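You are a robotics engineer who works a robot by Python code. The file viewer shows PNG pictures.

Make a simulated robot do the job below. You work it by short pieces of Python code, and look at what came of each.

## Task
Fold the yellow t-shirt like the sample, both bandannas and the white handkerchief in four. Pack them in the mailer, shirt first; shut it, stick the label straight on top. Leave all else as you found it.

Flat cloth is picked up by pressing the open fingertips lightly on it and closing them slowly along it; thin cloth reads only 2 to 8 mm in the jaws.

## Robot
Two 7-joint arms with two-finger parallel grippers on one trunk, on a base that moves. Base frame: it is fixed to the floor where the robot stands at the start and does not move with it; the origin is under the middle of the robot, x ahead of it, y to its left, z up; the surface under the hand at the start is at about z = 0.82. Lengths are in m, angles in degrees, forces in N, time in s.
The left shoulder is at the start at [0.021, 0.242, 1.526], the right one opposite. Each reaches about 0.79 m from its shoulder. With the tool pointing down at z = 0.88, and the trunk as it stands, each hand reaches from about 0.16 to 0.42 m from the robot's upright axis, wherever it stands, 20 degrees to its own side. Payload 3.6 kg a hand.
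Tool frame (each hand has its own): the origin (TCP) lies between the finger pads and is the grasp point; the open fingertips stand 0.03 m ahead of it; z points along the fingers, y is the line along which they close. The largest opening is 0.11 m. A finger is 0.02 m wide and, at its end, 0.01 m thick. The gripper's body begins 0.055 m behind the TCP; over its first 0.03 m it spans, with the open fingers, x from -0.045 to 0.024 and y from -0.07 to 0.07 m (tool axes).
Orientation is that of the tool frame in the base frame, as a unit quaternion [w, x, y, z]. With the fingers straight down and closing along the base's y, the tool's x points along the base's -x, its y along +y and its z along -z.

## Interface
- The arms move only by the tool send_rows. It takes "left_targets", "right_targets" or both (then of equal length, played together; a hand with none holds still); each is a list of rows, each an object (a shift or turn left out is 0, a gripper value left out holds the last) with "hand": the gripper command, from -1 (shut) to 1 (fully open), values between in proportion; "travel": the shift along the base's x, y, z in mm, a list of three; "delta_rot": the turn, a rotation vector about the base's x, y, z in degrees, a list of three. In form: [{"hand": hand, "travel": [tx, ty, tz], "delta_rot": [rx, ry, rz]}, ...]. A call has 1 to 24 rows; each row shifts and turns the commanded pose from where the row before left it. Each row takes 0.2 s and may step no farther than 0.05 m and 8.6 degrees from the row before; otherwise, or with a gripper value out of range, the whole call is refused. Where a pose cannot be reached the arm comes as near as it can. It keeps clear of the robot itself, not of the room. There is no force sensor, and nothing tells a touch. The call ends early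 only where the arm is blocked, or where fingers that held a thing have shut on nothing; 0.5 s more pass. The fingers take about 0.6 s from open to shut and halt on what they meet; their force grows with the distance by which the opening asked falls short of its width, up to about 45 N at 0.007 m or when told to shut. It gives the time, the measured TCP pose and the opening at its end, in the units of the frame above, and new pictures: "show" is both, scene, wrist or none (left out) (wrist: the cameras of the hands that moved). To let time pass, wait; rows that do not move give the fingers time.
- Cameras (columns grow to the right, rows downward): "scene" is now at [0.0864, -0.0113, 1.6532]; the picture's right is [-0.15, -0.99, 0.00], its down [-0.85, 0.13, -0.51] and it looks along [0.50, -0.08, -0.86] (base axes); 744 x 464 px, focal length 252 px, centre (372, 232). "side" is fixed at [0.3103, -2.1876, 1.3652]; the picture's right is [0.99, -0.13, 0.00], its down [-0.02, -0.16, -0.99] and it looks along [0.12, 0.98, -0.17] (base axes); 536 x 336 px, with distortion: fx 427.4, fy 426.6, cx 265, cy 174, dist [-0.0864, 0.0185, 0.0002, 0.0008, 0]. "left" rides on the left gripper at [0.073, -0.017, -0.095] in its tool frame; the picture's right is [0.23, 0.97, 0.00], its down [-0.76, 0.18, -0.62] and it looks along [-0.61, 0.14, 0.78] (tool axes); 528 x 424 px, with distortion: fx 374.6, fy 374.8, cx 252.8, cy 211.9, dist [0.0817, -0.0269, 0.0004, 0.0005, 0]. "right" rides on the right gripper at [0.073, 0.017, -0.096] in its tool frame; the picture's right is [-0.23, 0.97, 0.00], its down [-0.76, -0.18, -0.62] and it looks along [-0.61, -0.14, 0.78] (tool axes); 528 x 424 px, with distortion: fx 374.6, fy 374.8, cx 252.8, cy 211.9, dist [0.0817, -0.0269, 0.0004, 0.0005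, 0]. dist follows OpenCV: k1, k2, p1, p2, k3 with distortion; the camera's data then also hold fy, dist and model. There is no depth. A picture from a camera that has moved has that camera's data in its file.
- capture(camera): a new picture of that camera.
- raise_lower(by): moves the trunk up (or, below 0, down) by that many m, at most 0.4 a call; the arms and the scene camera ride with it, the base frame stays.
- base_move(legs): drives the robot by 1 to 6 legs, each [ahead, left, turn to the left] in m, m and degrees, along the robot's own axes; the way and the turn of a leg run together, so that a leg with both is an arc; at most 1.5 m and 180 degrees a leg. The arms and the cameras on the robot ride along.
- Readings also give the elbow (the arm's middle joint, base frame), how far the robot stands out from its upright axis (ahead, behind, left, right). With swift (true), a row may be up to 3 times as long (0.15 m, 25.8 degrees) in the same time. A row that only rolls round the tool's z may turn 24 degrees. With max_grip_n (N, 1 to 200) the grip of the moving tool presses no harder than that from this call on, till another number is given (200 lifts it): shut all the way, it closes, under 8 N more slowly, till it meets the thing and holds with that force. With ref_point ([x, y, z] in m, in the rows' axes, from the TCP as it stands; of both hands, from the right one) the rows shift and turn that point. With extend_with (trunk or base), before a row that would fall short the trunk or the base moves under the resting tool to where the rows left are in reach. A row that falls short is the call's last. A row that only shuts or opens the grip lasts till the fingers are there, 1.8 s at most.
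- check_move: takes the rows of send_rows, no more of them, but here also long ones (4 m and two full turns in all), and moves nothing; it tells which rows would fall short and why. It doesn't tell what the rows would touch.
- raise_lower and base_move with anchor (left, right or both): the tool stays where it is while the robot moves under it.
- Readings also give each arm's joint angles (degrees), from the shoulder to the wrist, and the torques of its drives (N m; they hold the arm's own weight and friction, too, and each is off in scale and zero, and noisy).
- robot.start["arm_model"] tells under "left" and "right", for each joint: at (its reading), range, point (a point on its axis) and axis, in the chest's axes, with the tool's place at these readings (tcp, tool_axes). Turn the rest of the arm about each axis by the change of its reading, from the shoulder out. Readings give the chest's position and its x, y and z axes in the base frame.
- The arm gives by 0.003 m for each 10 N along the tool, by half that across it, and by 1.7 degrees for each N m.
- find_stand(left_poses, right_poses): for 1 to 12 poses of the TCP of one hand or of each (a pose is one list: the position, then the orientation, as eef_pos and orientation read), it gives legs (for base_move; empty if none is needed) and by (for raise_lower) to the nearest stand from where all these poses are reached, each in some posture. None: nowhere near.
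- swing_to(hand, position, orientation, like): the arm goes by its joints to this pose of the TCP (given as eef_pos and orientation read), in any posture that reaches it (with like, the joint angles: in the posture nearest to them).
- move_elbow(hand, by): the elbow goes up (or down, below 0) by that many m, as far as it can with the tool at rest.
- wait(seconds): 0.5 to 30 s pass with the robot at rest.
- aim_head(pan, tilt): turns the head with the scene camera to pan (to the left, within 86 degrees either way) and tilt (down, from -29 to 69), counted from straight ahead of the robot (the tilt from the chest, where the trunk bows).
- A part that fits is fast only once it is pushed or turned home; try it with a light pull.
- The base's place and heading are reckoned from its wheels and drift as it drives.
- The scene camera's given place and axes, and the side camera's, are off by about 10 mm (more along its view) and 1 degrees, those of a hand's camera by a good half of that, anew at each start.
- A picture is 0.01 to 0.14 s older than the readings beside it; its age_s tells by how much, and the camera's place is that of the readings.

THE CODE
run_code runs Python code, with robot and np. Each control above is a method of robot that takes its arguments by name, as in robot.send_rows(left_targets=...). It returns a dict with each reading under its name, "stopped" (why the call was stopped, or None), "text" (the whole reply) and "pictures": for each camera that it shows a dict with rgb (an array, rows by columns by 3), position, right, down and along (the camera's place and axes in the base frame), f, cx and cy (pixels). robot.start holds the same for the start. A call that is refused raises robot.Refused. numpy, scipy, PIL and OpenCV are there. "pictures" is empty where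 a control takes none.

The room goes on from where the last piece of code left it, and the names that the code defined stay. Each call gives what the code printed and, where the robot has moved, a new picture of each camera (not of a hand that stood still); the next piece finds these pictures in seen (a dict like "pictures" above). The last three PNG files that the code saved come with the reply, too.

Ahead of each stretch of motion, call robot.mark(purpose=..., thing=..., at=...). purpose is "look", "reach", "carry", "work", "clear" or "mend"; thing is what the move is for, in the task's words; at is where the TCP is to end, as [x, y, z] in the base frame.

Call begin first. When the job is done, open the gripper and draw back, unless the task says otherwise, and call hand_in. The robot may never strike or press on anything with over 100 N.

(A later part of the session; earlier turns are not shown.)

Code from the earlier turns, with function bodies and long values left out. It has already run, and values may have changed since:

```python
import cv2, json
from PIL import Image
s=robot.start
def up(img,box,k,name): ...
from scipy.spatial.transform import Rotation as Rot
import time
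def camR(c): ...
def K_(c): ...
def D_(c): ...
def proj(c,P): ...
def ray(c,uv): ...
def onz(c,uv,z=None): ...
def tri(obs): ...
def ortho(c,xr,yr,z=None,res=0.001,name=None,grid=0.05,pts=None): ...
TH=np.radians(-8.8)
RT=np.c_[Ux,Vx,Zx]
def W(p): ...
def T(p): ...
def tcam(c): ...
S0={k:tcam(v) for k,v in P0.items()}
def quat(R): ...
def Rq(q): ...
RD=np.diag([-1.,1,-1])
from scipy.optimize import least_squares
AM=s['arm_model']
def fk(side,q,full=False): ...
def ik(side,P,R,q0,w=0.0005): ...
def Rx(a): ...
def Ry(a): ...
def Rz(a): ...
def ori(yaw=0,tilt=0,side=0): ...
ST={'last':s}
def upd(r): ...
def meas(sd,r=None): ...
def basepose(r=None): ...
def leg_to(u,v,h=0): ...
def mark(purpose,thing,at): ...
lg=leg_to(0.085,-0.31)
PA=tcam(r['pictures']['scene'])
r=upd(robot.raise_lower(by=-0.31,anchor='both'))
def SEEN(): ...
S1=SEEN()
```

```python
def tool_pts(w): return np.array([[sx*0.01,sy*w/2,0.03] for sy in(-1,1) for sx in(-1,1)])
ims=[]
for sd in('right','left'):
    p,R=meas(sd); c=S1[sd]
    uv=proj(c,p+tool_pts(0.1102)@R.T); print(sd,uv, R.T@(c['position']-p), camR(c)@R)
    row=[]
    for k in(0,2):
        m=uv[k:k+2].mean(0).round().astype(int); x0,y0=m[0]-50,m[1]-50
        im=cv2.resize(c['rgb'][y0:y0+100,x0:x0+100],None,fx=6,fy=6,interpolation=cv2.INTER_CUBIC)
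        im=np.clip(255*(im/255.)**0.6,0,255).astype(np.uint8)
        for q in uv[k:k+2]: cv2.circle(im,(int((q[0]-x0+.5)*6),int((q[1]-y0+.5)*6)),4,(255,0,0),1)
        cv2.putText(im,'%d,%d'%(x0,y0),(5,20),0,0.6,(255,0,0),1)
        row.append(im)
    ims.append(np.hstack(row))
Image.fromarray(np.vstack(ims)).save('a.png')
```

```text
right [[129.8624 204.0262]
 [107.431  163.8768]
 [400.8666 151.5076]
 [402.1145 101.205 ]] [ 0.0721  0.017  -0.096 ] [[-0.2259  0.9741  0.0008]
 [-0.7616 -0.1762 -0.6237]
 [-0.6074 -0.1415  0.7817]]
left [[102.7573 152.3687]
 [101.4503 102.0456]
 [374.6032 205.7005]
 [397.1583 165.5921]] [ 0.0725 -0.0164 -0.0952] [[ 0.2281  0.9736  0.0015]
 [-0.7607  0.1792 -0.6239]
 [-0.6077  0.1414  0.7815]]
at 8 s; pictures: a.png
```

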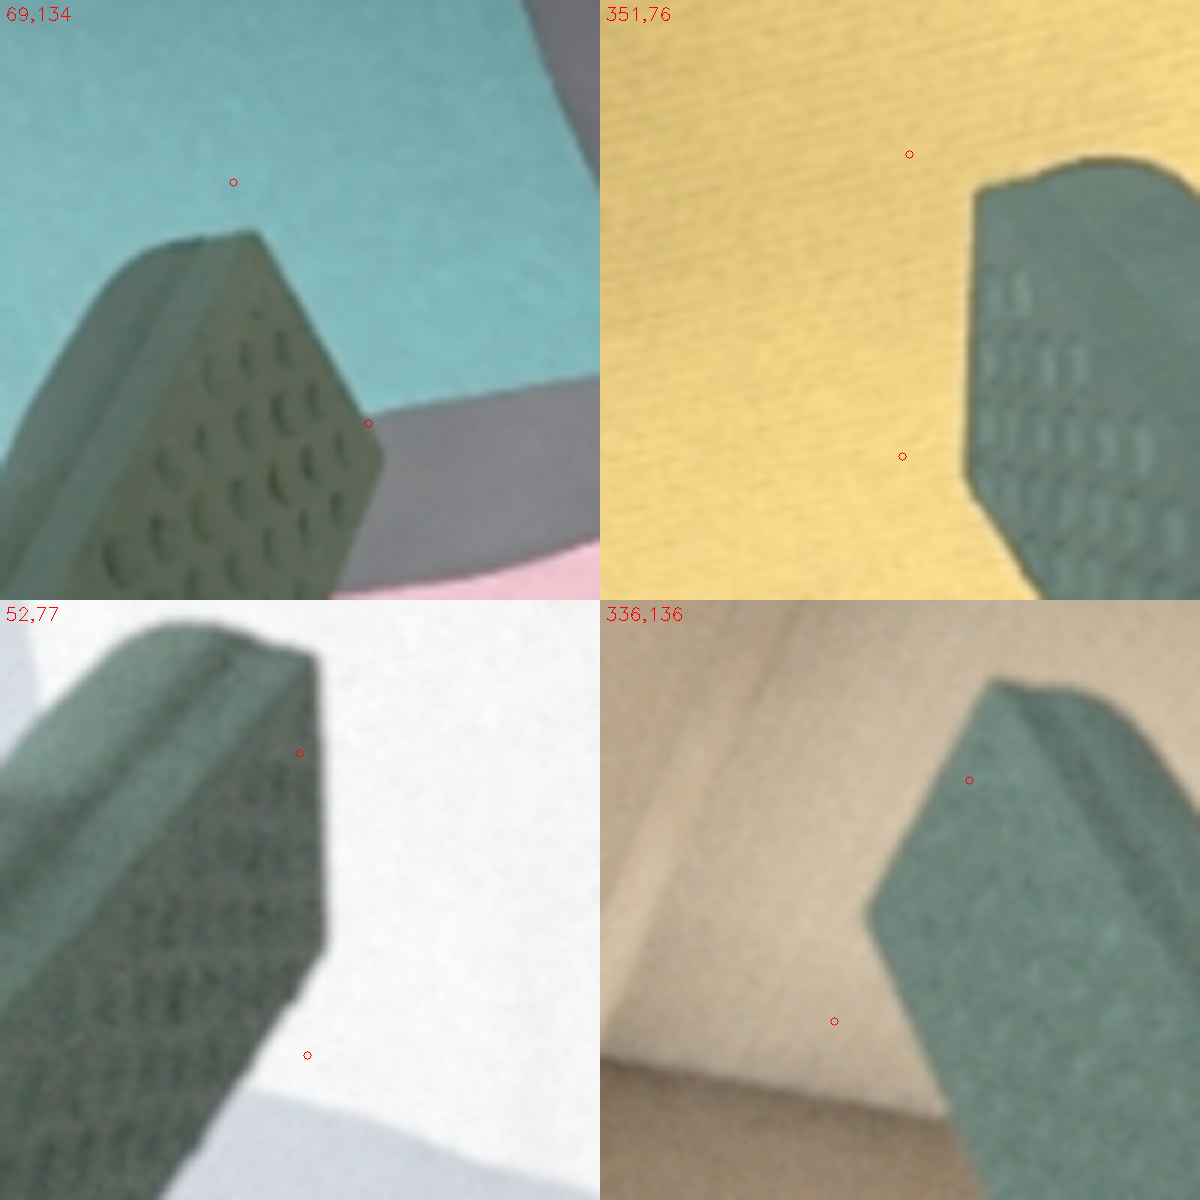

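```python
def zoom(c,ctr,half=25,k=12,pts=None,gam=0.8):
    x0,y0=int(round(ctr[0]))-half,int(round(ctr[1]))-half
    img=cv2.copyMakeBorder(c['rgb'],200,200,200,200,cv2.BORDER_CONSTANT)
    im=cv2.resize(img[y0+200:y0+200+2*half,x0+200:x0+200+2*half],None,fx=k,fy=k,interpolation=cv2.INTER_CUBIC)
    im=np.clip(255*(im/255.)**gam,0,255).astype(np.uint8)
    if pts is not None:
        for q in pts: cv2.circle(im,(int((q[0]-x0+.5)*k),int((q[1]-y0+.5)*k)),3,(255,0,0),1)
    cv2.putText(im,'%d,%d x%d'%(x0,y0,k),(5,20),0,0.6,(255,0,0),1)
    return im
def fing(w): return np.array([[sx*0.0095,sy*(w/2+d),0.03] for sy in(-1,1) for sx in(-1,1) for d in (0,0.01)])
R1=ST['last']
ims=[]
for c,sd,r in((S1['scene'],'right',R1),(S0['scene'],'right',s),(S0['scene'],'left',s),(PA,'left',None)):
    if r is None: ims.append(np.zeros_like(ims[0])); continue
    p,R=meas(sd,r); uv=proj(c,p+fing(0.1102)@R.T); print(uv.round(1).tolist())
    ims.append(zoom(c,uv.mean(0),half=50,k=6,pts=uv))
Image.fromarray(np.vstack([np.hstack(ims[:2]),np.hstack(ims[2:])])).save('a.png')
Image.fromarray(cv2.resize(PA['rgb'],None,fx=2,fy=2,interpolation=cv2.INTER_CUBIC)).save('b.png')
```

```text
[[499.6, 182.0], [505.1, 181.3], [504.3, 190.6], [509.9, 189.8], [437.3, 190.0], [431.6, 190.8], [440.7, 199.0], [434.8, 199.8]]
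[[444.9, 241.3], [448.3, 240.8], [447.0, 247.2], [450.4, 246.6], [407.6, 246.8], [404.2, 247.3], [409.2, 252.8], [405.7, 253.3]]
[[165.6, 301.1], [170.4, 300.4], [163.2, 309.8], [168.1, 309.1], [111.6, 309.0], [106.6, 309.7], [108.2, 318.0], [103.1, 318.8]]
at 8 s; pictures: a.png, b.png
```

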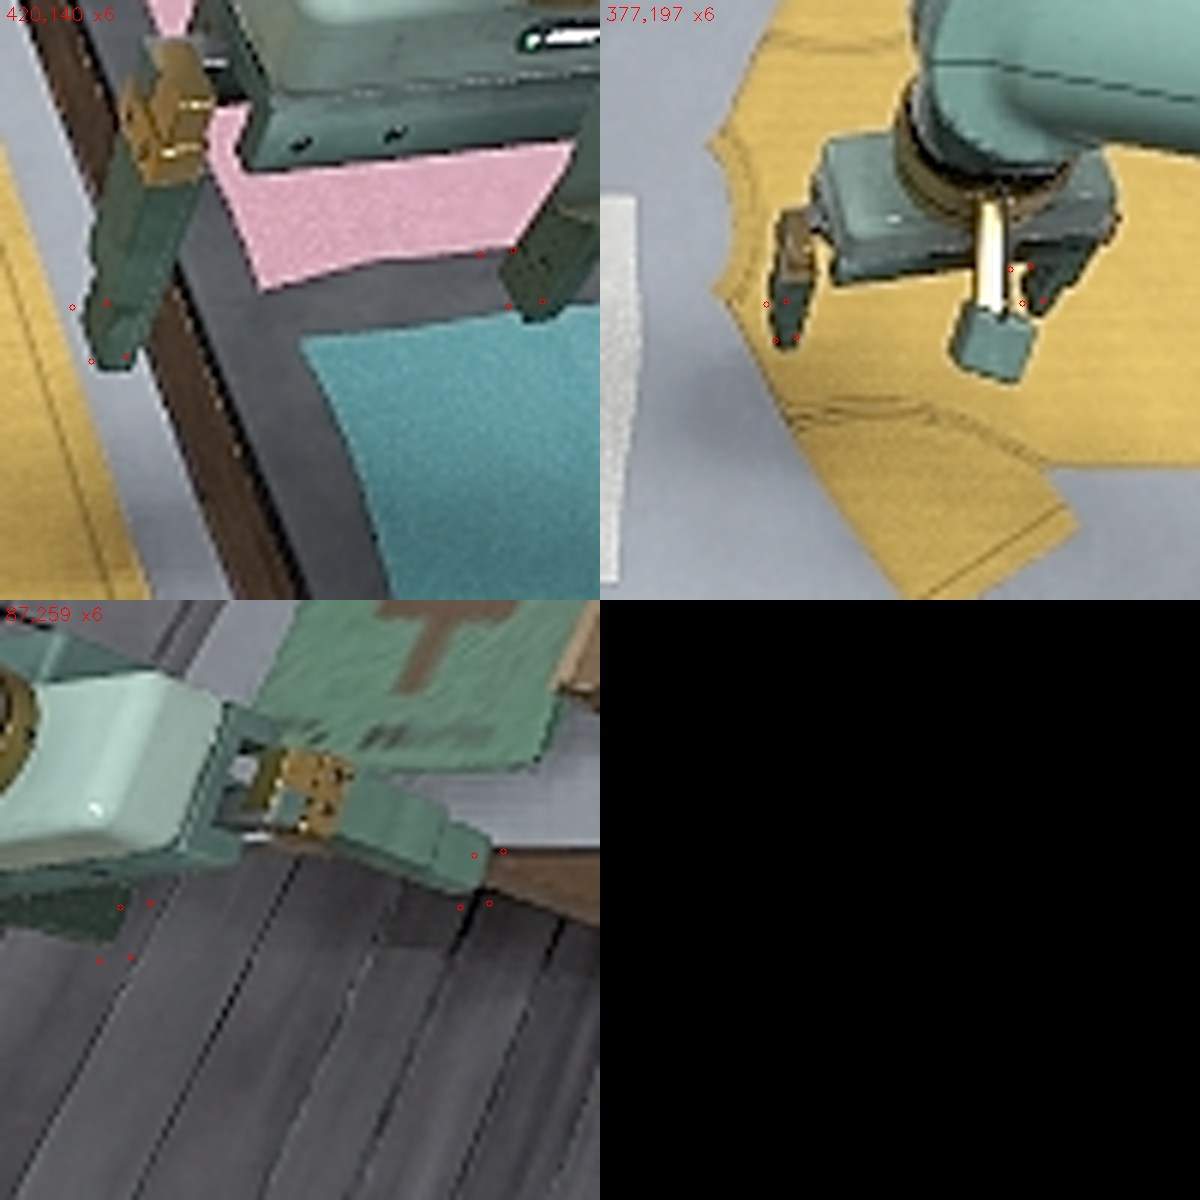

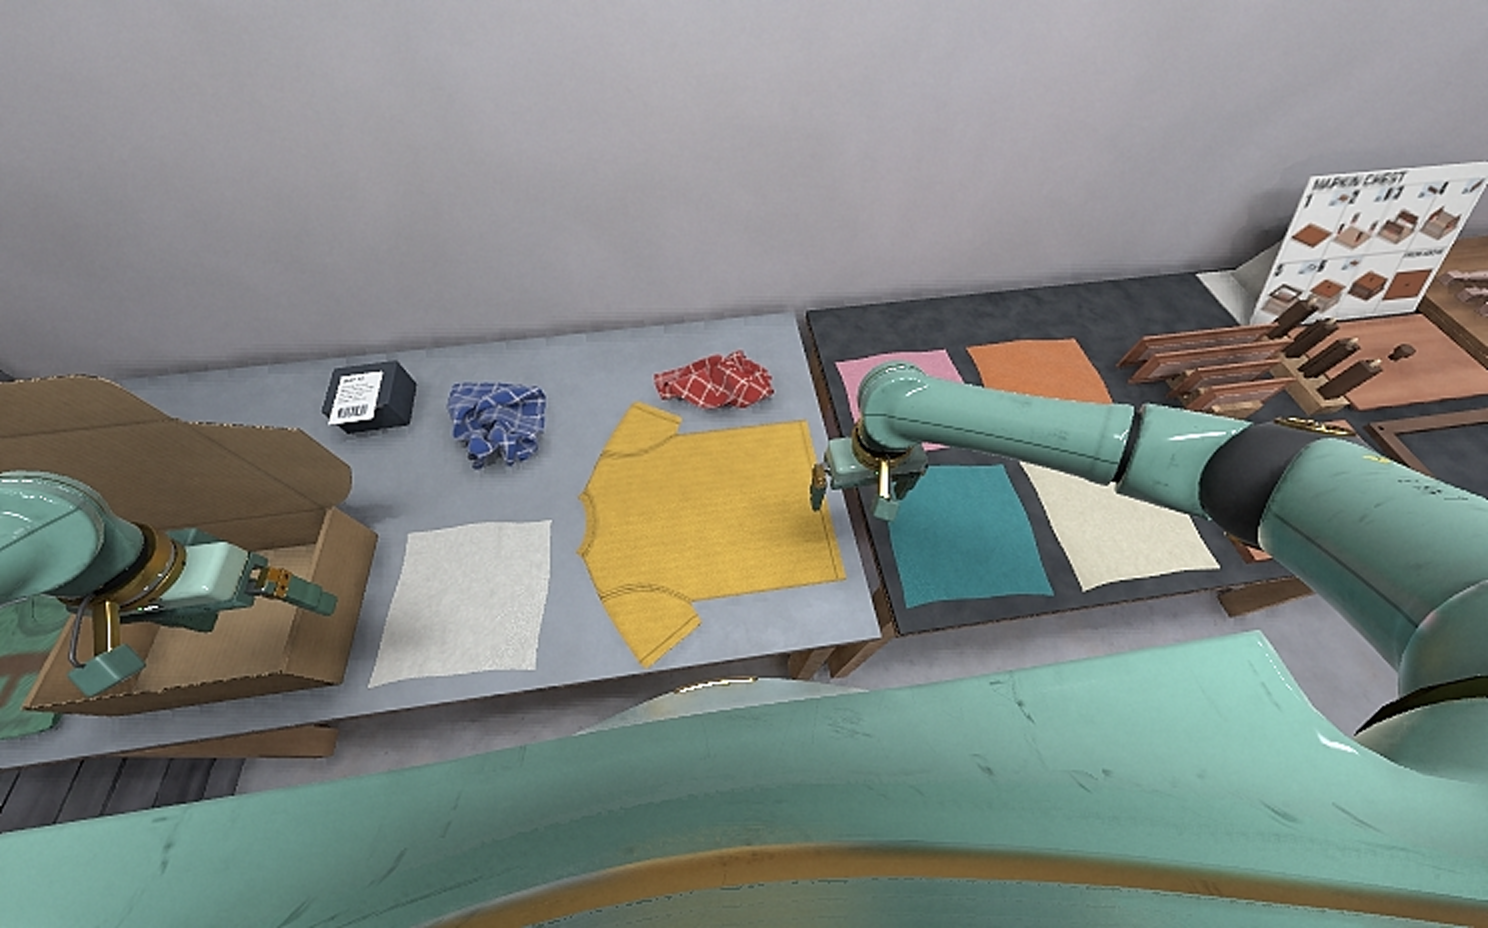

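```python
def o2p(c,pt,u1,v1,res,z=0.82,base=False):
    P=np.array([u1-pt[1]*res,v1-pt[0]*res,z])
    if base: P=T(P)
    return proj(c,P)[0]
OBS=[]  # (camname, cam, stand, feature name or 3D point, px, sigma)
def addo(cn,c,stand,d,u1,v1,res,z=0.82,base=False,sig=0.7):
    for k,pt in d.items(): OBS.append((cn,c,stand,k,o2p(c,pt,u1,v1,res,z,base),sig))
addo('scene',S1['scene'],1,dict(A=(530,523),B=(532,413),C=(722,640),D=(724,303),E=(990,307),F=(985,642),G=(485,454),H=(231,441),I=(219,697),J=(471,709),K=(179,684),L=(1015,744),O=(641,733),P=(649,204)),1.05,0.45,0.001)
addo('right',S1['right'],1,dict(E=(401,137)),0.85,-0.25,0.0007,sig=2)
addo('left',S1['left'],1,dict(H=(476,302),K=(407,640),A=(891,406)),0.8,0.55,0.0007,sig=2)
addo('right',S0['right'],0,dict(A=(259,385),B=(274,279),C=(433,526),D=(484,191),G=(222,311)),0.9,0.1,0.001,base=True,sig=2)
addo('scene',S0['scene'],0,dict(A=(827,499),B=(828,411),C=(979,592),F=(1190,595),G=(791,445),H=(590,434),I=(579,637),J=(779,647),K=(546,628),L=(1214,675),O=(918,665),P=(924,247),Q=(292,624)),1.15,0.95,0.00125)
addo('left',S0['left'],0,dict(Q=(740,615)),0.65,0.95,0.0005,z=0.835,sig=2)
for k,pt in dict(A=(576,551),E=(806,421),F=(845,578),G=(551,520),H=(410,533),I=(368,688),J=(535,669),L=(880,637),O=(647,668),P=(635,402),K=(343,682)).items():
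    OBS.append(('scene',PA,1,k,np.array(pt)/2-0.25,0.7))
def addf(cn,c,sd,r,lst,sig):
    p,R=meas(sd,r); w=r[sd+'_grip_width']
    for sx,sy,px in lst: OBS.append((cn,c,-1,p+R@np.array([sx*0.0095,sy*w/2,0.03]),np.array(px),sig))
addf('right',S1['right'],'right',R1,[(-1,-1,(132.7,209.8)),(1,-1,(111.3,172.0)),(-1,1,(411.3,154.7)),(1,1,(413.2,107.2))],1.5)
addf('left',S1['left'],'left',R1,[(-1,-1,(106.0,134.5)),(1,-1,(104.3,86.0)),(-1,1,(379.8,188.0)),(1,1,(401.3,148.7))],1.5)
addf('scene',S1['scene'],'right',R1,[(1,-1,(506.8,193.2)),(-1,-1,(502.7,184.7)),(1,1,(441.7,200.8))],1.5)
addf('scene',S0['scene'],'right',s,[(1,1,(409.3,254.5))],1.2)
addf('scene',S0['scene'],'left',s,[(1,1,(105.2,315.8))],1.5)
CAL={k:np.zeros(6) for k in('scene','left','right','side')}
def corr(cn,c,x=None):
    x=CAL[cn] if x is None else x
    R=camR(c); R2=Rot.from_rotvec(x[:3]).as_matrix()@R
    d=dict(c); d['right'],d['down'],d['along']=R2; d['position']=c['position']+x[3:]@R
    return d
def bundle(zprior=(0.82,0.01),ref=1,verbose=True):
    names=sorted({o[3] for o in OBS if isinstance(o[3],str)})
    stands=sorted({o[2] for o in OBS if o[2]>=0 and o[2]!=ref})
    cams=['scene','left','right']
    F0=[np.mean([onz(o[1],o[4])[0,:2] for o in OBS if isinstance(o[3],str) and o[3]==n],0) for n in names]
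    x0=np.r_[np.zeros(18),0.82,np.zeros(3*len(stands)),np.ravel(F0)]
    ns=19+3*len(stands)
    def res(x):
        out=[]
        for cn,c,st,f,px,sg in OBS:
            i=cams.index(cn); cc=corr(cn,c,x[6*i:6*i+6])
            if isinstance(f,str):
                j=names.index(f); P=np.r_[x[ns+2*j:ns+2*j+2],x[18]]
                if st!=ref:
                    d=x[19+3*stands.index(st):][:3]; P=Rz(np.degrees(d[2]))@P+[d[0],d[1],0]
            else: P=f
            out.append((proj(cc,P)[0]-px)/sg)
        pr=np.r_[x[0:3]/0.012,x[3:6]/0.008,x[6:9]/0.008,x[9:12]/0.004,x[12:15]/0.008,x[15:18]/0.004,(x[18]-zprior[0])/zprior[1],x[19:ns]/0.008]
        return np.r_[np.ravel(out),pr]
    o=least_squares(res,x0,loss='soft_l1',x_scale=0.01); x=o.x
    for i,cn in enumerate(cams): CAL[cn]=x[6*i:6*i+6].copy()
    cov=np.linalg.inv(o.jac.T@o.jac)
    if verbose:
        for cn in cams: print(cn,np.degrees(CAL[cn][:3]).round(2),(CAL[cn][3:]*1000).round(1))
        print('z',x[18],np.sqrt(cov[18,18]),'stands',x[19:ns]); e=res(x)[:2*len(OBS)].reshape(-1,2)
        print('rms',np.sqrt((e**2).mean()),[(OBS[i][0],str(OBS[i][3]),e[i].round(1)) for i in np.where(np.abs(e).max(1)>1.8)[0]])
    return {n:x[ns+2*j:ns+2*j+2] for j,n in enumerate(names)},x[18]
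FT,zz=bundle()
print({k:v.round(4).tolist() for k,v in FT.items()})
```

```text
scene [0.19 0.34 0.79] [ 2.8 -4.2  6.9]
left [ 0.38  0.83 -0.14] [0.8 5.5 0.2]
right [-0.31  0.15 -0.21] [-2.1 -1.9  3.3]
z 0.8192665207637485 0.002509094571126141 stands [ 0.004   0.0007 -0.0002]
rms 0.4037102100613178 []
{'A': [0.5258, -0.0821], 'B': [0.6338, -0.0822], 'C': [0.4134, -0.2736], 'D': [0.7461, -0.272], 'E': [0.7456, -0.5338], 'F': [0.4146, -0.5351], 'G': [0.5925, -0.0362], 'H': [0.6014, 0.2135], 'I': [0.3485, 0.2237], 'J': [0.3406, -0.0257], 'K': [0.3611, 0.2637], 'L': [0.314, -0.5666], 'O': [0.3192, -0.1958], 'P': [0.8402, -0.1955], 'Q': [0.3589, 0.581]}
at 8 s; pictures: none, as the robot has not moved
```

```python
from scipy.interpolate import PchipInterpolator, CubicHermiteSpline
ZT=0.819
def SEEN(): return {k:corr(k,tcam(v)) for k,v in seen.items()}
def pics(r): return {k:corr(k,tcam(v)) for k,v in r['pictures'].items()}
def cap(n):
    r=robot.capture(camera=n); return pics(r)[n]
# pose vector: tip u,v,z, yaw, tilt, side, opening
def R_of(x): return ori(x[3],x[4],x[5])
def tcp_of(x): return np.array(x[:3])-0.03*R_of(x)[:,2]
def vec_of(p,R,w,near=0):
    e=Rot.from_matrix(R@RD.T).as_euler('ZYX',degrees=True)
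    yaw=e[0]+360*round((near-e[0])/360)
    return np.r_[p+0.03*R[:,2],yaw,-e[1],e[2],w]
CMD={}
def mvec(sd,r=None):
    r=r or ST['last']; p,R=meas(sd,r)
    return vec_of(p,R,r[sd+'_grip_width'],CMD[sd][3] if sd in CMD else 0)
def sync(sd=None,keepw=True):
    for k in ([sd] if sd else ['left','right']):
        w=CMD[k][6] if (k in CMD and keepw) else min(0.11,ST['last'][k+'_grip_width'])
        CMD[k]=mvec(k); CMD[k][6]=w
sync()
def K(n,p=None,yaw=None,tilt=None,side=None,w=None,d=None): return dict(n=n,p=p,yaw=yaw,tilt=tilt,side=side,w=w,d=d)
def traj(x0,keys,endslope=0.5):
    X=[np.array(x0,float)];t=[0]
    for k in keys:
        x=X[-1].copy()
        if k['p'] is not None: x[:3]=k['p']
        if k['d'] is not None: x[:3]+=k['d']
        for i,nm in((3,'yaw'),(4,'tilt'),(5,'side'),(6,'w')):
            if k[nm] is not None: x[i]=k[nm]
        X.append(x);t.append(t[-1]+k['n'])
    X=np.array(X);t=np.array(t,float)
    d=PchipInterpolator(t,X).derivative()(t)
    d[0]=endslope*(X[1]-X[0])/(t[1]-t[0]); d[-1]=endslope*(X[-1]-X[-2])/(t[-1]-t[-2])
    return CubicHermiteSpline(t,X,d)(np.arange(1,int(round(t[-1]))+1))
def rows_of(x0,X):
    out=[];a=x0
    for b in X:
        dp=W(tcp_of(b)-tcp_of(a))*1000
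        dr=W(Rot.from_matrix(R_of(b)@R_of(a).T).as_rotvec(degrees=True))
        out.append(dict(hand=float(np.clip(b[6]/0.055-1,-1,1)),travel=[float(z) for z in dp],delta_rot=[float(z) for z in dr])); a=b
    return out
def prep(L,R,start=None):
    st=start or CMD; X={}
    for sd,k in(('left',L),('right',R)):
        if k is not None: X[sd]=k if isinstance(k,np.ndarray) else traj(st[sd],k)
    n=max(len(v) for v in X.values())
    for sd in X: X[sd]=np.vstack([X[sd]]+[X[sd][-1:]]*(n-len(X[sd])))
    return X,{sd:rows_of(st[sd],X[sd]) for sd in X},n
def lim(rows): return {sd:(round(max(np.linalg.norm(r['travel']) for r in v),1),round(max(np.linalg.norm(r['delta_rot']) for r in v),1)) for sd,v in rows.items()}
def chk(L=None,R=None):
    X,rows,n=prep(L,R); print('rows',n,lim(rows))
    if n>24:
        idx=np.unique(np.linspace(0,n-1,24).round().astype(int)); rows={sd:rows_of(CMD[sd],X[sd][idx]) for sd in X}
    r=robot.check_move(**{sd+'_targets':v for sd,v in rows.items()}); print(r['text']); return r
def report(sds=('left','right')):
    r=ST['last']
    for sd in sds:
        m=mvec(sd); e=m-CMD[sd]
        print(sd[0].upper(),'tip',m[:3].round(4),'ang',m[3:6].round(1),'w %.4f'%m[6],'| err mm',(e[:3]*1000).round(1),'deg',e[3:6].round(1),'\n   q',r[sd+'_joint angles'],'tq',r[sd+'_joint torques'],'elb',T(r[sd+'_elbow']).round(2))
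    print('t',r['time_s'],'chest',T(r['chest position']).round(4),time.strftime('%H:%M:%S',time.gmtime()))
def go(L=None,R=None,quiet=False,**kw):
    X,rows,n=prep(L,R); lm=lim(rows); f=3 if kw.get('swift') else 1
    assert all(a<=50*f and b<=8.6*f for a,b in lm.values()),lm
    for i in range(0,n,24):
        r=upd(robot.send_rows(**{sd+'_targets':v[i:i+24] for sd,v in rows.items()},**kw))
        for sd in X: CMD[sd]=X[sd][min(i+24,n)-1].copy()
        extra=[l for l in r['text'].split('\n') if not l.startswith(('time_s','left_','right_','trunk travel','robot x','stands out','chest ','head pan'))]
        if extra: print('TEXT:',extra)
        if r.get('stopped'): report(list(X)); raise RuntimeError('stopped')
    if not quiet: report(list(X))
    return r
print(CMD)
preL=[K(20,[0.352,-0.201,0.86],yaw=-95,tilt=0,side=0,w=0.036)]
preR=[K(20,[0.438,-0.521,0.86],yaw=90,tilt=0,side=0,w=0.036)]
chk(preL+[K(2,d=[0,0,-0.04]),K(1,[0.49,-0.201,0.92]),K(1,[0.62,-0.201,0.83],side=30)],preR+[K(2,d=[0,0,-0.04]),K(1,[0.49,-0.521,0.86]),K(1,[0.54,-0.521,0.83],side=-30)])
print(ori(-90,0,30)[:,2],ori(90,0,-30)[:,2])
```

```text
{'left': array([ 0.3765,  0.1567,  1.1033,  0.4245, -0.4573, -0.0335,  0.11  ]), 'right': array([ 0.4707, -0.527 ,  1.0146,  0.4254,  0.474 , -0.1952,  0.11  ])}
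rows 24 {'left': (np.float64(170.4), np.float64(30.0)), 'right': (np.float64(65.6), np.float64(30.0))}
left hand would fall short: row 8, 9, 10, 11, 12, 13, 14, 15, 16, 17, 18, 19, 20, 21, 22, 23, 24 (row 8: joint 4 at its end (1 is at the shoulder); short by 0.01 m and 2.0 degrees; another posture of the arm reaches the last pose; with extend_with the robot looks for a place from which the rows are in reach)
[ 0.5    0.    -0.866] [ 0.5   -0.    -0.866]
at 8 s; pictures: scene, side
```

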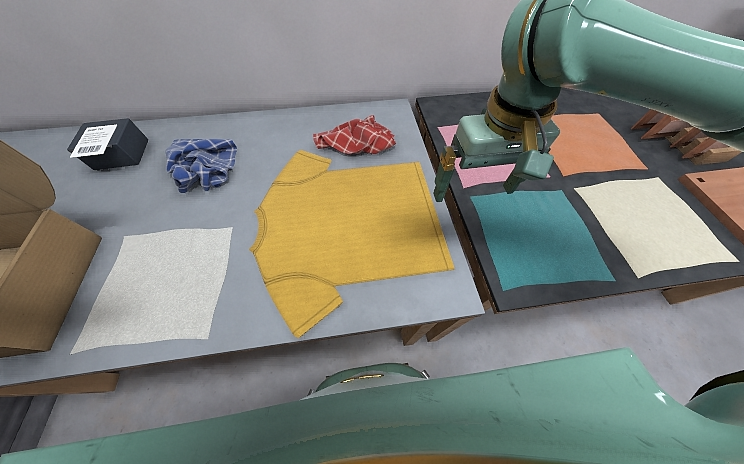

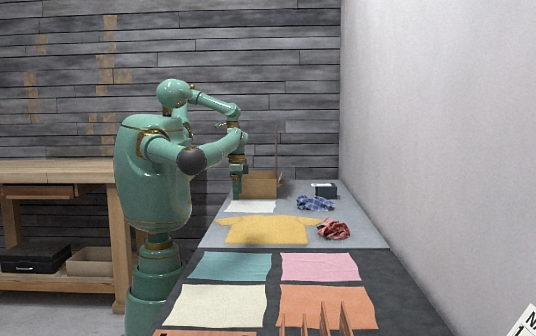

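```python
preL=[K(8,[0.43,0.04,0.96],yaw=-35,tilt=0,side=0,w=0.08),K(11,[0.352,-0.201,0.86],yaw=-95,tilt=0,side=0,w=0.036)]
preR=[K(19,[0.438,-0.521,0.86],yaw=90,tilt=0,side=0,w=0.036)]
_=chk(preL,preR)
_=chk(preL+[K(2,d=[0,0,-0.04]),K(1,[0.49,-0.201,0.92]),K(1,[0.62,-0.201,0.83],side=-30)],preR+[K(2,d=[0,0,-0.04]),K(1,[0.49,-0.521,0.86]),K(1,[0.54,-0.521,0.83],side=30)])
```

```text
rows 19 {'left': (np.float64(29.3), np.float64(6.4)), 'right': (np.float64(10.4), np.float64(5.9))}
left hand would fall short: row 16, 17, 18, 19 (row 16: joint 1, 2 at its end (1 is at the shoulder); short by 0.007 m and 1.0 degrees; another posture of the arm reaches the last pose; with extend_with the robot looks for a place from which the rows are in reach)
rows 23 {'left': (np.float64(172.8), np.float64(30.0)), 'right': (np.float64(73.4), np.float64(30.0))}
left hand would fall short: row 16, 17, 18, 19, 20, 21, 22, 23 (row 16: joint 1, 2 at its end (1 is at the shoulder); short by 0.014 m and 3.0 degrees; the last pose is in reach with the trunk moved by -0.15 m; with extend_with the robot looks for a place from which the rows are in reach)
at 8 s; pictures: scene, side
```

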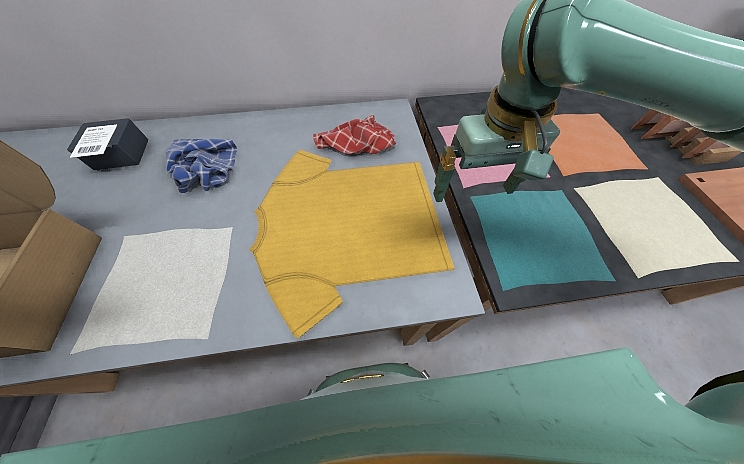

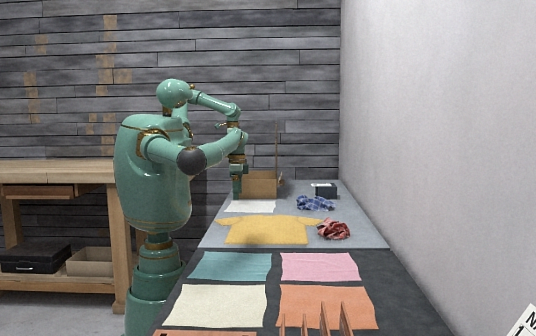

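```python
def chest(r=None):
    r=r or ST['last']; return T(r['chest position']),RT.T@np.array(r['chest axes']).T
def fkT(sd,q,ch=None):
    pc,Rc=ch or chest(); p,R,pts,ax=fk(sd,q,True); return pc+Rc@p,Rc@R,pc+pts@Rc.T
QN=np.array([50,40,-65,90,80,-90,60.])
def ikT(sd,x,q0=None,ch=None,w=0.0005):
    pc,Rc=ch or chest()
    return ik(sd,Rc.T@(tcp_of(x)-pc),Rc.T@R_of(x),QN if q0 is None else np.array(q0,float),w)
for sd in('left','right'): print(fkT(sd,ST['last'][sd+'_joint angles'])[0],meas(sd)[0])
x=np.array([0.352,-0.201,0.885,-95,0,0,0.036])
q,e,er=ikT('left',x); print(q,e,er,fkT('left',q)[2][3])
q0=np.array(ST['last']['left_joint angles'])
for a in np.linspace(0,1,11):
    p,R,pts=fkT('left',q0+(q-q0)*a); print(vec_of(p,R,0).round(3),pts[3].round(2))
for x2 in ([0.352,-0.201,0.82,-95,0,0,0],[0.49,-0.2,0.92,-90,0,0,0],[0.62,-0.2,0.83,-90,0,-30,0],[0.62,-0.2,0.83,-90,0,-15,0],[0.62,-0.2,0.83,-90,0,0,0],[0.68,-0.2,0.83,-90,0,0,0],[0.80,-0.2,0.82,0,35,0,0],[0.81,-0.2,0.82,0,45,0,0]):
    q2,e,er=ikT('left',np.array(x2)); print(x2,q2.round(),round(e,1),round(er,1))
```

```text
[0.3767 0.1565 1.1342] [0.3768 0.1567 1.1333]
[ 0.4699 -0.527   1.0448] [ 0.4705 -0.5269  1.0446]
[  66.4371   34.8347  -87.6148  138.3335  103.64   -121.5978   47.6472] 0.00011777902437744975 2.0827014199663613e-05 [0.3806 0.0858 1.0775]
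[ 0.376  0.156  1.104  0.343 -0.361 -0.046  0.   ] [0.1  0.17 1.42]
[ 0.361  0.147  1.057 -3.418 -3.937 -5.044  0.   ] [0.11 0.2  1.37]
[ 0.351  0.125  1.012 -9.365 -6.726 -9.747  0.   ] [0.12 0.22 1.32]
[  0.345   0.094   0.972 -17.187  -8.357 -13.891   0.   ] [0.14 0.24 1.27]
[  0.343   0.056   0.939 -26.462  -8.671 -17.079   0.   ] [0.16 0.24 1.22]
[  0.343   0.015   0.913 -36.755  -7.76  -18.865   0.   ] [0.19 0.24 1.18]
[  0.345  -0.029   0.895 -47.718  -5.946 -18.878   0.   ] [0.23 0.22 1.14]
[  0.348  -0.073   0.884 -59.136  -3.718 -16.909   0.   ] [0.27 0.2  1.11]
[  0.35   -0.117   0.879 -70.894  -1.636 -12.952   0.   ] [0.31 0.17 1.09]
[  0.352  -0.16    0.879 -82.897  -0.246  -7.195   0.   ] [0.35 0.13 1.08]
[  0.352  -0.201   0.885 -95.      0.      0.      0.   ] [0.38 0.09 1.08]
[0.352, -0.201, 0.82, -95, 0, 0, 0] [  53.   35.  -86.  131.   89. -119.   37.] 0.0 0.0
[0.49, -0.2, 0.92, -90, 0, 0, 0] [  73.   32.  -76.  114.  113. -122.   30.] 0.0 0.0
[0.62, -0.2, 0.83, -90, 0, -30, 0] [  78.   -7.  -82.   11.  125. -118.  -32.] 6.0 6.5
[0.62, -0.2, 0.83, -90, 0, -15, 0] [  71.    8.  -69.   47.  109. -118.  -14.] 0.0 0.0
[0.62, -0.2, 0.83, -90, 0, 0, 0] [  66.   18.  -70.   72.   94. -109.   -6.] 0.0 0.0
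[0.68, -0.2, 0.83, -90, 0, 0, 0] [  71.    7.  -67.   46.   90. -103.  -23.] 0.0 0.0
[0.8, -0.2, 0.82, 0, 35, 0, 0] [ 66.   3. -61.  39.  45. -61.  56.] 0.0 0.0
[0.81, -0.2, 0.82, 0, 45, 0, 0] [ 63.   6. -65.  44.  31. -52.  65.] 0.0 0.0
at 8 s; pictures: none, as the robot has not moved
```

```python
def swing(sd,x,q=None):
    x=np.array(x,float)
    kw={} if q is None else dict(like=[float(a) for a in q])
    r=upd(robot.swing_to(hand=sd,position=[float(a) for a in W(tcp_of(x))],orientation=[float(a) for a in quat(RT@R_of(x))],**kw))
    w=CMD[sd][6]; CMD[sd]=x.copy(); CMD[sd][6]=w; report([sd]); return r
mark('reach','yellow t-shirt',[0.352,-0.201,0.85])
x=np.array([0.36,-0.19,0.895,-92,0,0,0.036]); q,e,er=ikT('left',x)
swing('left',x,q)
go([K(8),K(9,[0.354,-0.203,0.85],yaw=-100,w=0.036)],[K(17,[0.437,-0.521,0.85],yaw=90,tilt=0,side=0,w=0.036)])
```

```text
L tip [ 0.3603 -0.1899  0.8945] ang [-92.2  -0.1   0.1] w 0.1102 | err mm [ 0.3  0.1 -0.5] deg [-0.2 -0.1  0.1] 
   q [70.3, 37.3, -88.0, 139.1, 105.4, -119.0, 48.1] tq [8.47, 2.04, 8.49, 3.59, -0.22, -0.11, -0.2] elb [0.38 0.1  1.1 ]
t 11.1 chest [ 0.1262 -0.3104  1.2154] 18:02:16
TEXT: ["left joints allow a turn about the tool's z of: [210.0, -130.0]", "right joints allow a turn about the tool's z of: [150.0, -190.0]"]
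L tip [ 0.3545 -0.2026  0.8495] ang [-99.9  -0.1  -0.1] w 0.0360 | err mm [ 0.5  0.4 -0.5] deg [ 0.1 -0.1 -0.1] 
   q [62.5, 34.9, -90.1, 134.4, 95.2, -117.3, 37.4] tq [9.48, 1.7, 7.89, 5.08, -0.18, -0.14, -0.09] elb [0.37 0.09 1.06]
R tip [ 0.4373 -0.5216  0.849 ] ang [89.9 -0.2 -0.1] w 0.0360 | err mm [ 0.3 -0.6 -1. ] deg [-0.1 -0.2 -0.1] 
   q [47.9, 50.4, -63.4, 125.8, 97.7, -117.8, 16.4] tq [10.62, 3.86, 5.62, 3.31, 0.08, -0.09, -0.01] elb [ 0.3  -0.78  1.06]
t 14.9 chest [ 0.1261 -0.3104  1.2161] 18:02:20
at 15 s; pictures: scene, right, left, side
```

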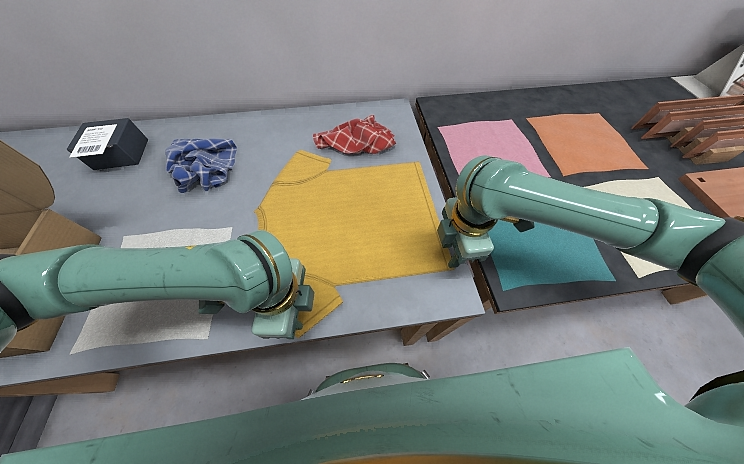

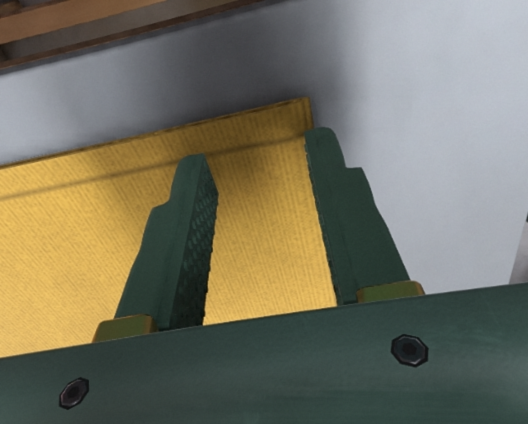

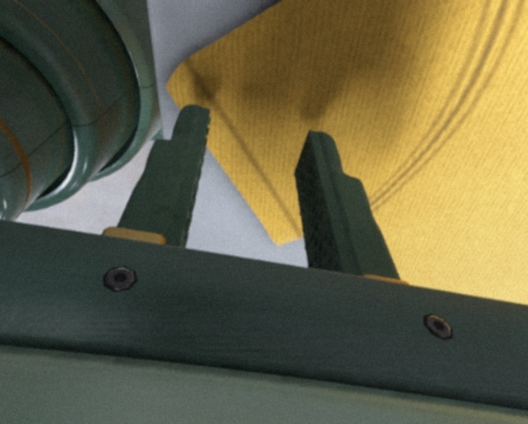

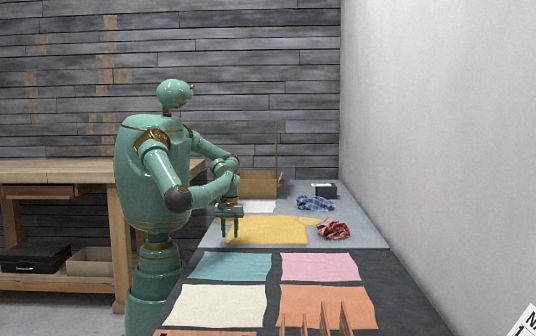

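```python
def foot(x):
    R=R_of(x); out=[]
    for sy in(-1,1):
        out.append(np.array([np.array(x[:3])+R@np.array([sx*0.01,sy*(x[6]/2+d),0]) for sx,d in((-1,0),(1,0),(1,0.01),(-1,0.01))]))
    return out
def oview(c,ctr,half=0.07,z=None,res=None,xs=(),name=None,grid=0.02,size=600):
    res=res or 2*half/size
    xr=(ctr[0]-half,ctr[0]+half);yr=(ctr[1]-half,ctr[1]+half)
    ortho(c,xr,yr,z=z,res=res,name='/tmp/_o.png',grid=grid); im=np.array(Image.open('/tmp/_o.png'))[:size,:size].copy()
    for x in xs:
        for f in foot(np.array(x)):
            cv2.polylines(im,[np.c_[(yr[1]-f[:,1])/res,(xr[1]-f[:,0])/res].round().astype(np.int32)],True,(255,0,255),1)
    if name: Image.fromarray(im).save(name)
    return im
def save(name,*ims):
    h=max(i.shape[0] for i in ims)
    Image.fromarray(np.hstack([cv2.copyMakeBorder(i,0,h-i.shape[0],0,2,cv2.BORDER_CONSTANT) for i in ims])).save(name)
S2=SEEN(); R2=ST['last']
save('a.png',oview(S2['left'],CMD['left'],xs=[mvec('left')]),oview(S2['right'],CMD['right'],xs=[mvec('right')]))
```

```text
at 15 s; pictures: _o.png, a.png
```

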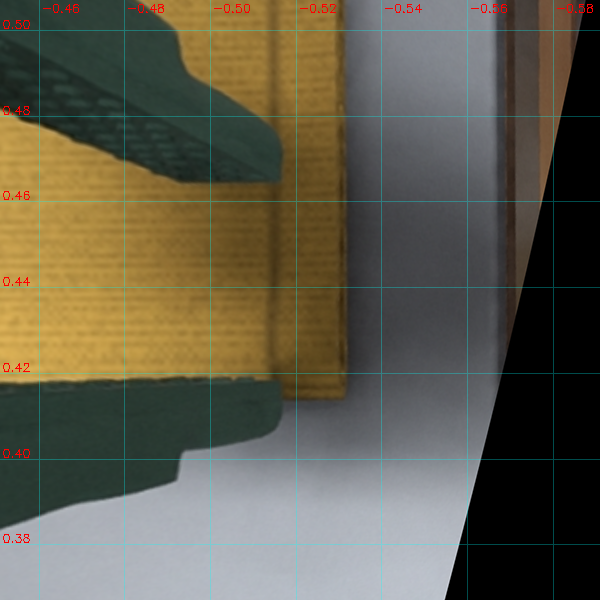

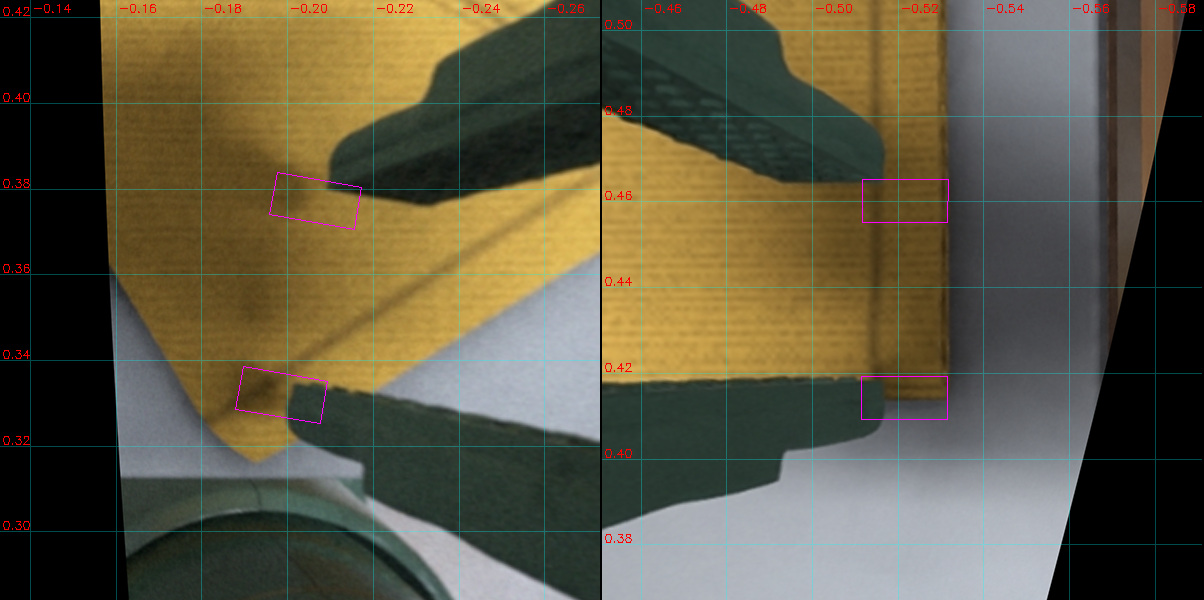

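```python
def ortho(c,xr,yr,z=None,res=0.001,name=None,grid=0.05,pts=None):
    if z is None: z=ZT
    xs=xr[1]-res*np.arange(int(round((xr[1]-xr[0])/res))); ys=yr[1]-res*np.arange(int(round((yr[1]-yr[0])/res)))
    X,Y=np.meshgrid(xs,ys,indexing='ij')
    uv=proj(c,np.c_[X.ravel(),Y.ravel(),np.full(X.size,z)]).astype(np.float32)
    im=cv2.remap(c['rgb'],uv[:,0].reshape(X.shape),uv[:,1].reshape(X.shape),cv2.INTER_CUBIC)
    if grid:
        ov=im.copy(); gx=np.arange(np.ceil(xr[0]/grid)*grid,xr[1],grid); gy=np.arange(np.ceil(yr[0]/grid)*grid,yr[1],grid)
        for x in gx: r=int(round((xr[1]-x)/res)); cv2.line(ov,(0,r),(im.shape[1],r),(0,255,255),1)
        for y in gy: q=int(round((yr[1]-y)/res)); cv2.line(ov,(q,0),(q,im.shape[0]),(0,255,255),1)
        im=cv2.addWeighted(ov,0.25,im,0.75,0)
        for x in gx: cv2.putText(im,'%.2f'%x,(2,int(round((xr[1]-x)/res))-2),0,0.4,(255,0,0),1)
        for y in gy: cv2.putText(im,'%.2f'%y,(int(round((yr[1]-y)/res))+2,12),0,0.4,(255,0,0),1)
    if pts is not None:
        for p in pts: cv2.circle(im,(int(round((yr[1]-p[1])/res)),int(round((xr[1]-p[0])/res))),4,(255,0,255),1)
    if name: Image.fromarray(im).save(name)
    return im
def oview(c,ctr,half=0.07,z=None,xs=(),grid=0.02,size=600,pts=None):
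    res=2*half/size; xr=(ctr[0]-half,ctr[0]+half);yr=(ctr[1]-half,ctr[1]+half)
    im=ortho(c,xr,yr,z=z,res=res,grid=grid,pts=pts)
    for x in xs:
        for f in foot(np.array(x)):
            cv2.polylines(im,[np.c_[(yr[1]-f[:,1])/res,(xr[1]-f[:,0])/res].round().astype(np.int32)],True,(255,0,255),1)
    return im
def force(sd,r1,r0):
    # tool force (table axes) that explains the change of the torques
    q=r1[sd+'_joint angles']; pc,Rc=chest(r1); p,R,pts,ax=fk(sd,q,True); tip=p+0.03*R[:,2]
    J=np.array([Rc@np.cross(a,tip-b) for a,b in zip(ax,pts)])
    dt=np.array(r1[sd+'_joint torques'])-np.array(r0[sd+'_joint torques'])
    return np.linalg.lstsq(J,dt,rcond=None)[0].round(1)
r=go([K(3,[0.353,-0.200,0.825]),K(3,[0.353,-0.200,0.8175])],[K(3,[0.438,-0.519,0.825]),K(3,[0.438,-0.519,0.8175])])
print(force('left',r,R2),force('right',r,R2))
```

```text
TEXT: ["left joints allow a turn about the tool's z of: [200.0, -140.0]", "right joints allow a turn about the tool's z of: [160.0, -180.0]"]
L tip [ 0.3529 -0.1996  0.8199] ang [-99.9  -0.    0. ] w 0.0360 | err mm [-0.1  0.4  2.4] deg [ 0.1 -0.   0. ] 
   q [57.6, 35.6, -90.4, 131.3, 88.2, -114.3, 32.4] tq [6.97, 2.45, 5.01, 3.89, 0.05, -0.13, -0.14] elb [0.35 0.09 1.04]
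R tip [ 0.4378 -0.5191  0.8236] ang [89.8 -0.3 -0.8] w 0.0356 | err mm [-0.2 -0.1  6.1] deg [-0.2 -0.3 -0.8] 
   q [43.0, 48.5, -62.0, 123.1, 91.4, -115.7, 13.1] tq [3.13, 3.57, 0.36, -0.3, -0.04, 0.42, -0.07] elb [ 0.29 -0.77  1.04]
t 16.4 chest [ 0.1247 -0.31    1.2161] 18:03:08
[-2.   0.8 -9. ] [  0.2   2.  -24.5]
at 16 s; pictures: scene, right, left, side
```

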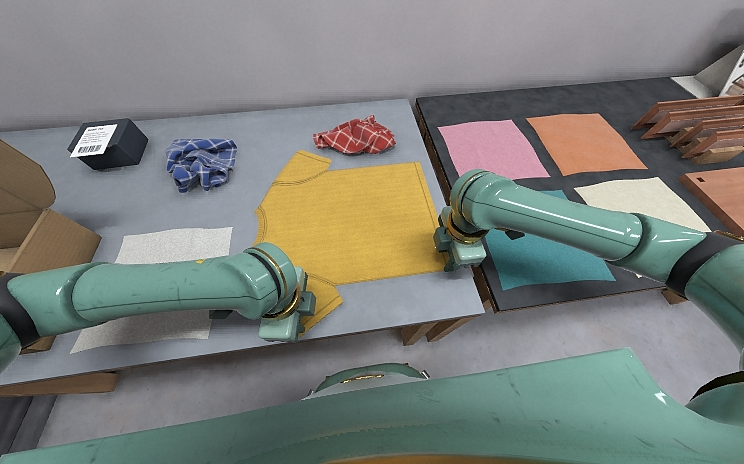

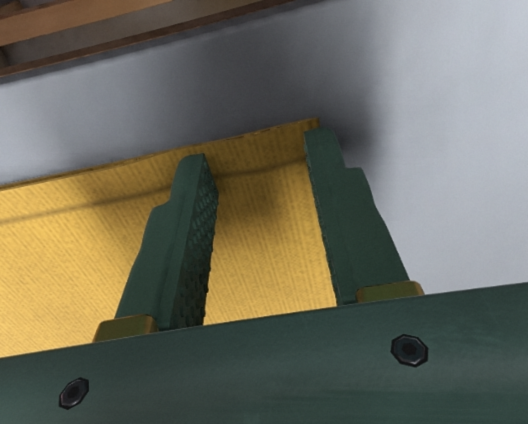

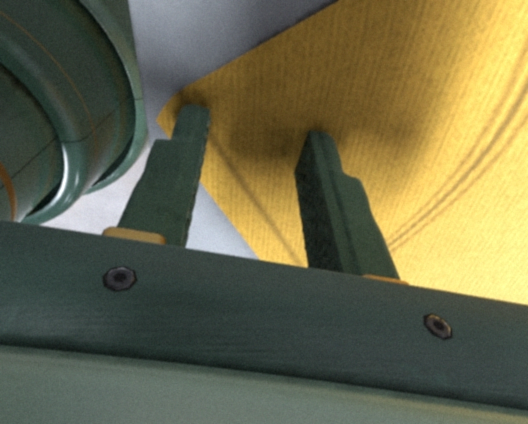

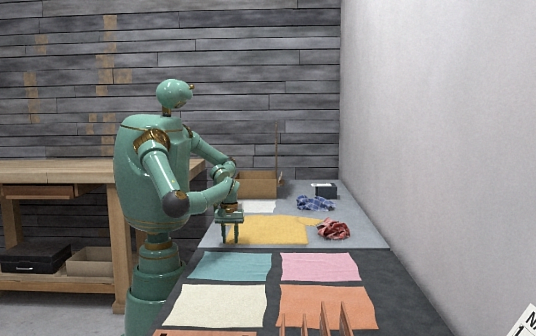

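```python
def pinch_rows(x0,z,keep,ws=(0.036,0.030,0.024,0.018,0.012,0.0,0.0,0.0),wend=0.005):
    # keep: table direction of the finger that stays put (None: symmetric)
    X=[];y=R_of(x0)[:,1]
    sg=0 if keep is None else np.sign(np.dot(y,keep))
    for w in ws:
        x=np.array(x0,float); x[2]=z; x[:3]+=sg*y*(x0[6]-max(w,wend))/2; x[6]=w; X.append(x)
    return np.array(X)
mark('work','yellow t-shirt',[0.61,-0.2,0.86])
r=go(pinch_rows(CMD['left'],0.8190,[1,0,0]),pinch_rows(CMD['right'],0.8228,[1,0,0]))
print(force('left',r,R2),force('right',r,R2))
```

```text
TEXT: ["left joints allow a turn about the tool's z of: [200.0, -140.0]", "right joints allow a turn about the tool's z of: [160.0, -180.0]"]
L tip [ 0.3672 -0.2022  0.82  ] ang [-100.2    0.3    0.1] w 0.0036 | err mm [-1.   0.5  1. ] deg [-0.2  0.3  0.1] 
   q [58.4, 35.3, -89.2, 129.0, 89.0, -113.2, 29.6] tq [8.26, 1.82, 7.15, 3.9, -0.53, -0.23, -0.13] elb [0.36 0.09 1.04]
R tip [ 0.4529 -0.519   0.8244] ang [89.8 -0.2 -0. ] w 0.0047 | err mm [-0.6 -0.   1.6] deg [-0.2 -0.2 -0. ] 
   q [44.9, 47.1, -61.8, 119.7, 93.4, -116.1, 11.4] tq [8.31, 3.94, 4.27, 1.38, -0.37, -0.01, -0.08] elb [ 0.3  -0.76  1.04]
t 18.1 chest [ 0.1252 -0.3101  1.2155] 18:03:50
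[ 1.1 -1.4 -6.6] [  2.6   0.5 -10.2]
at 18 s; pictures: scene, right, left, side
```

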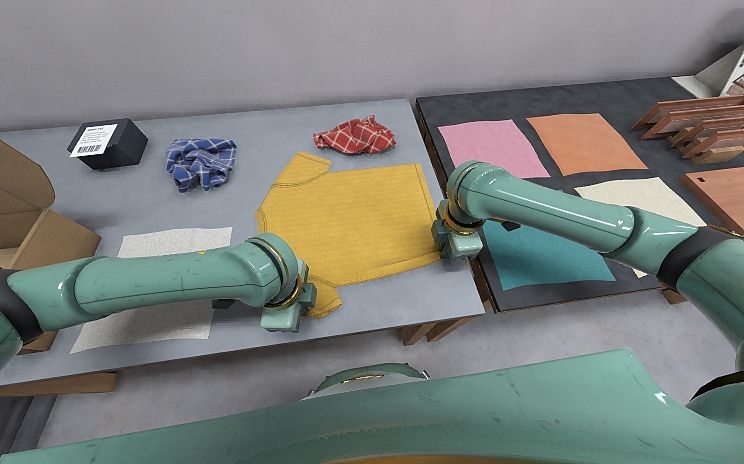

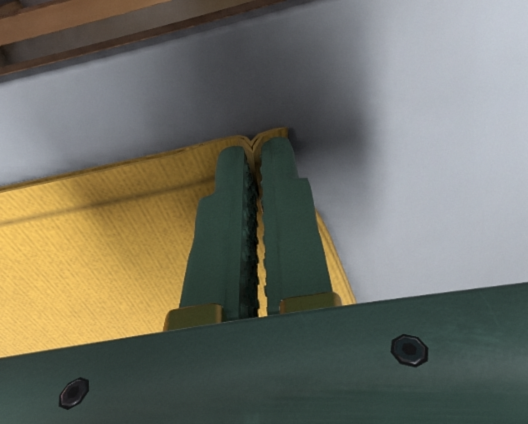

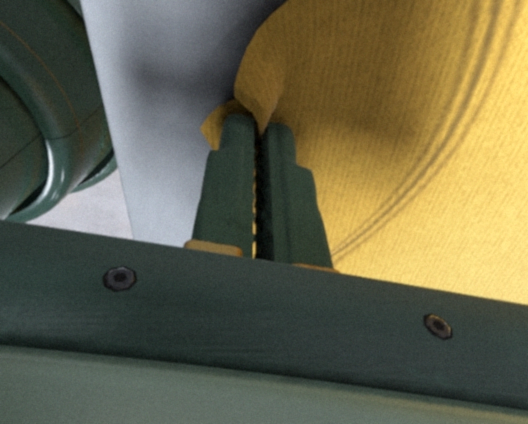

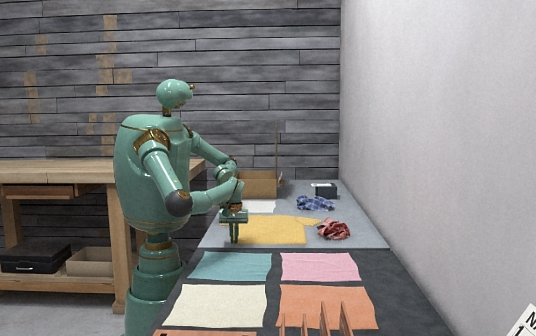

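```python
S3=SEEN()
ortho(S3['scene'],(0.28,0.90),(-0.62,0.0),res=0.0007,name='a.png',pts=[FT[k] for k in 'ABCDEFOP']);
save('b.png',zoom(S3['right'],(255,160),half=70,k=4),zoom(S3['left'],(250,110),half=70,k=4))
```

```text
at 18 s; pictures: a.png, b.png
```

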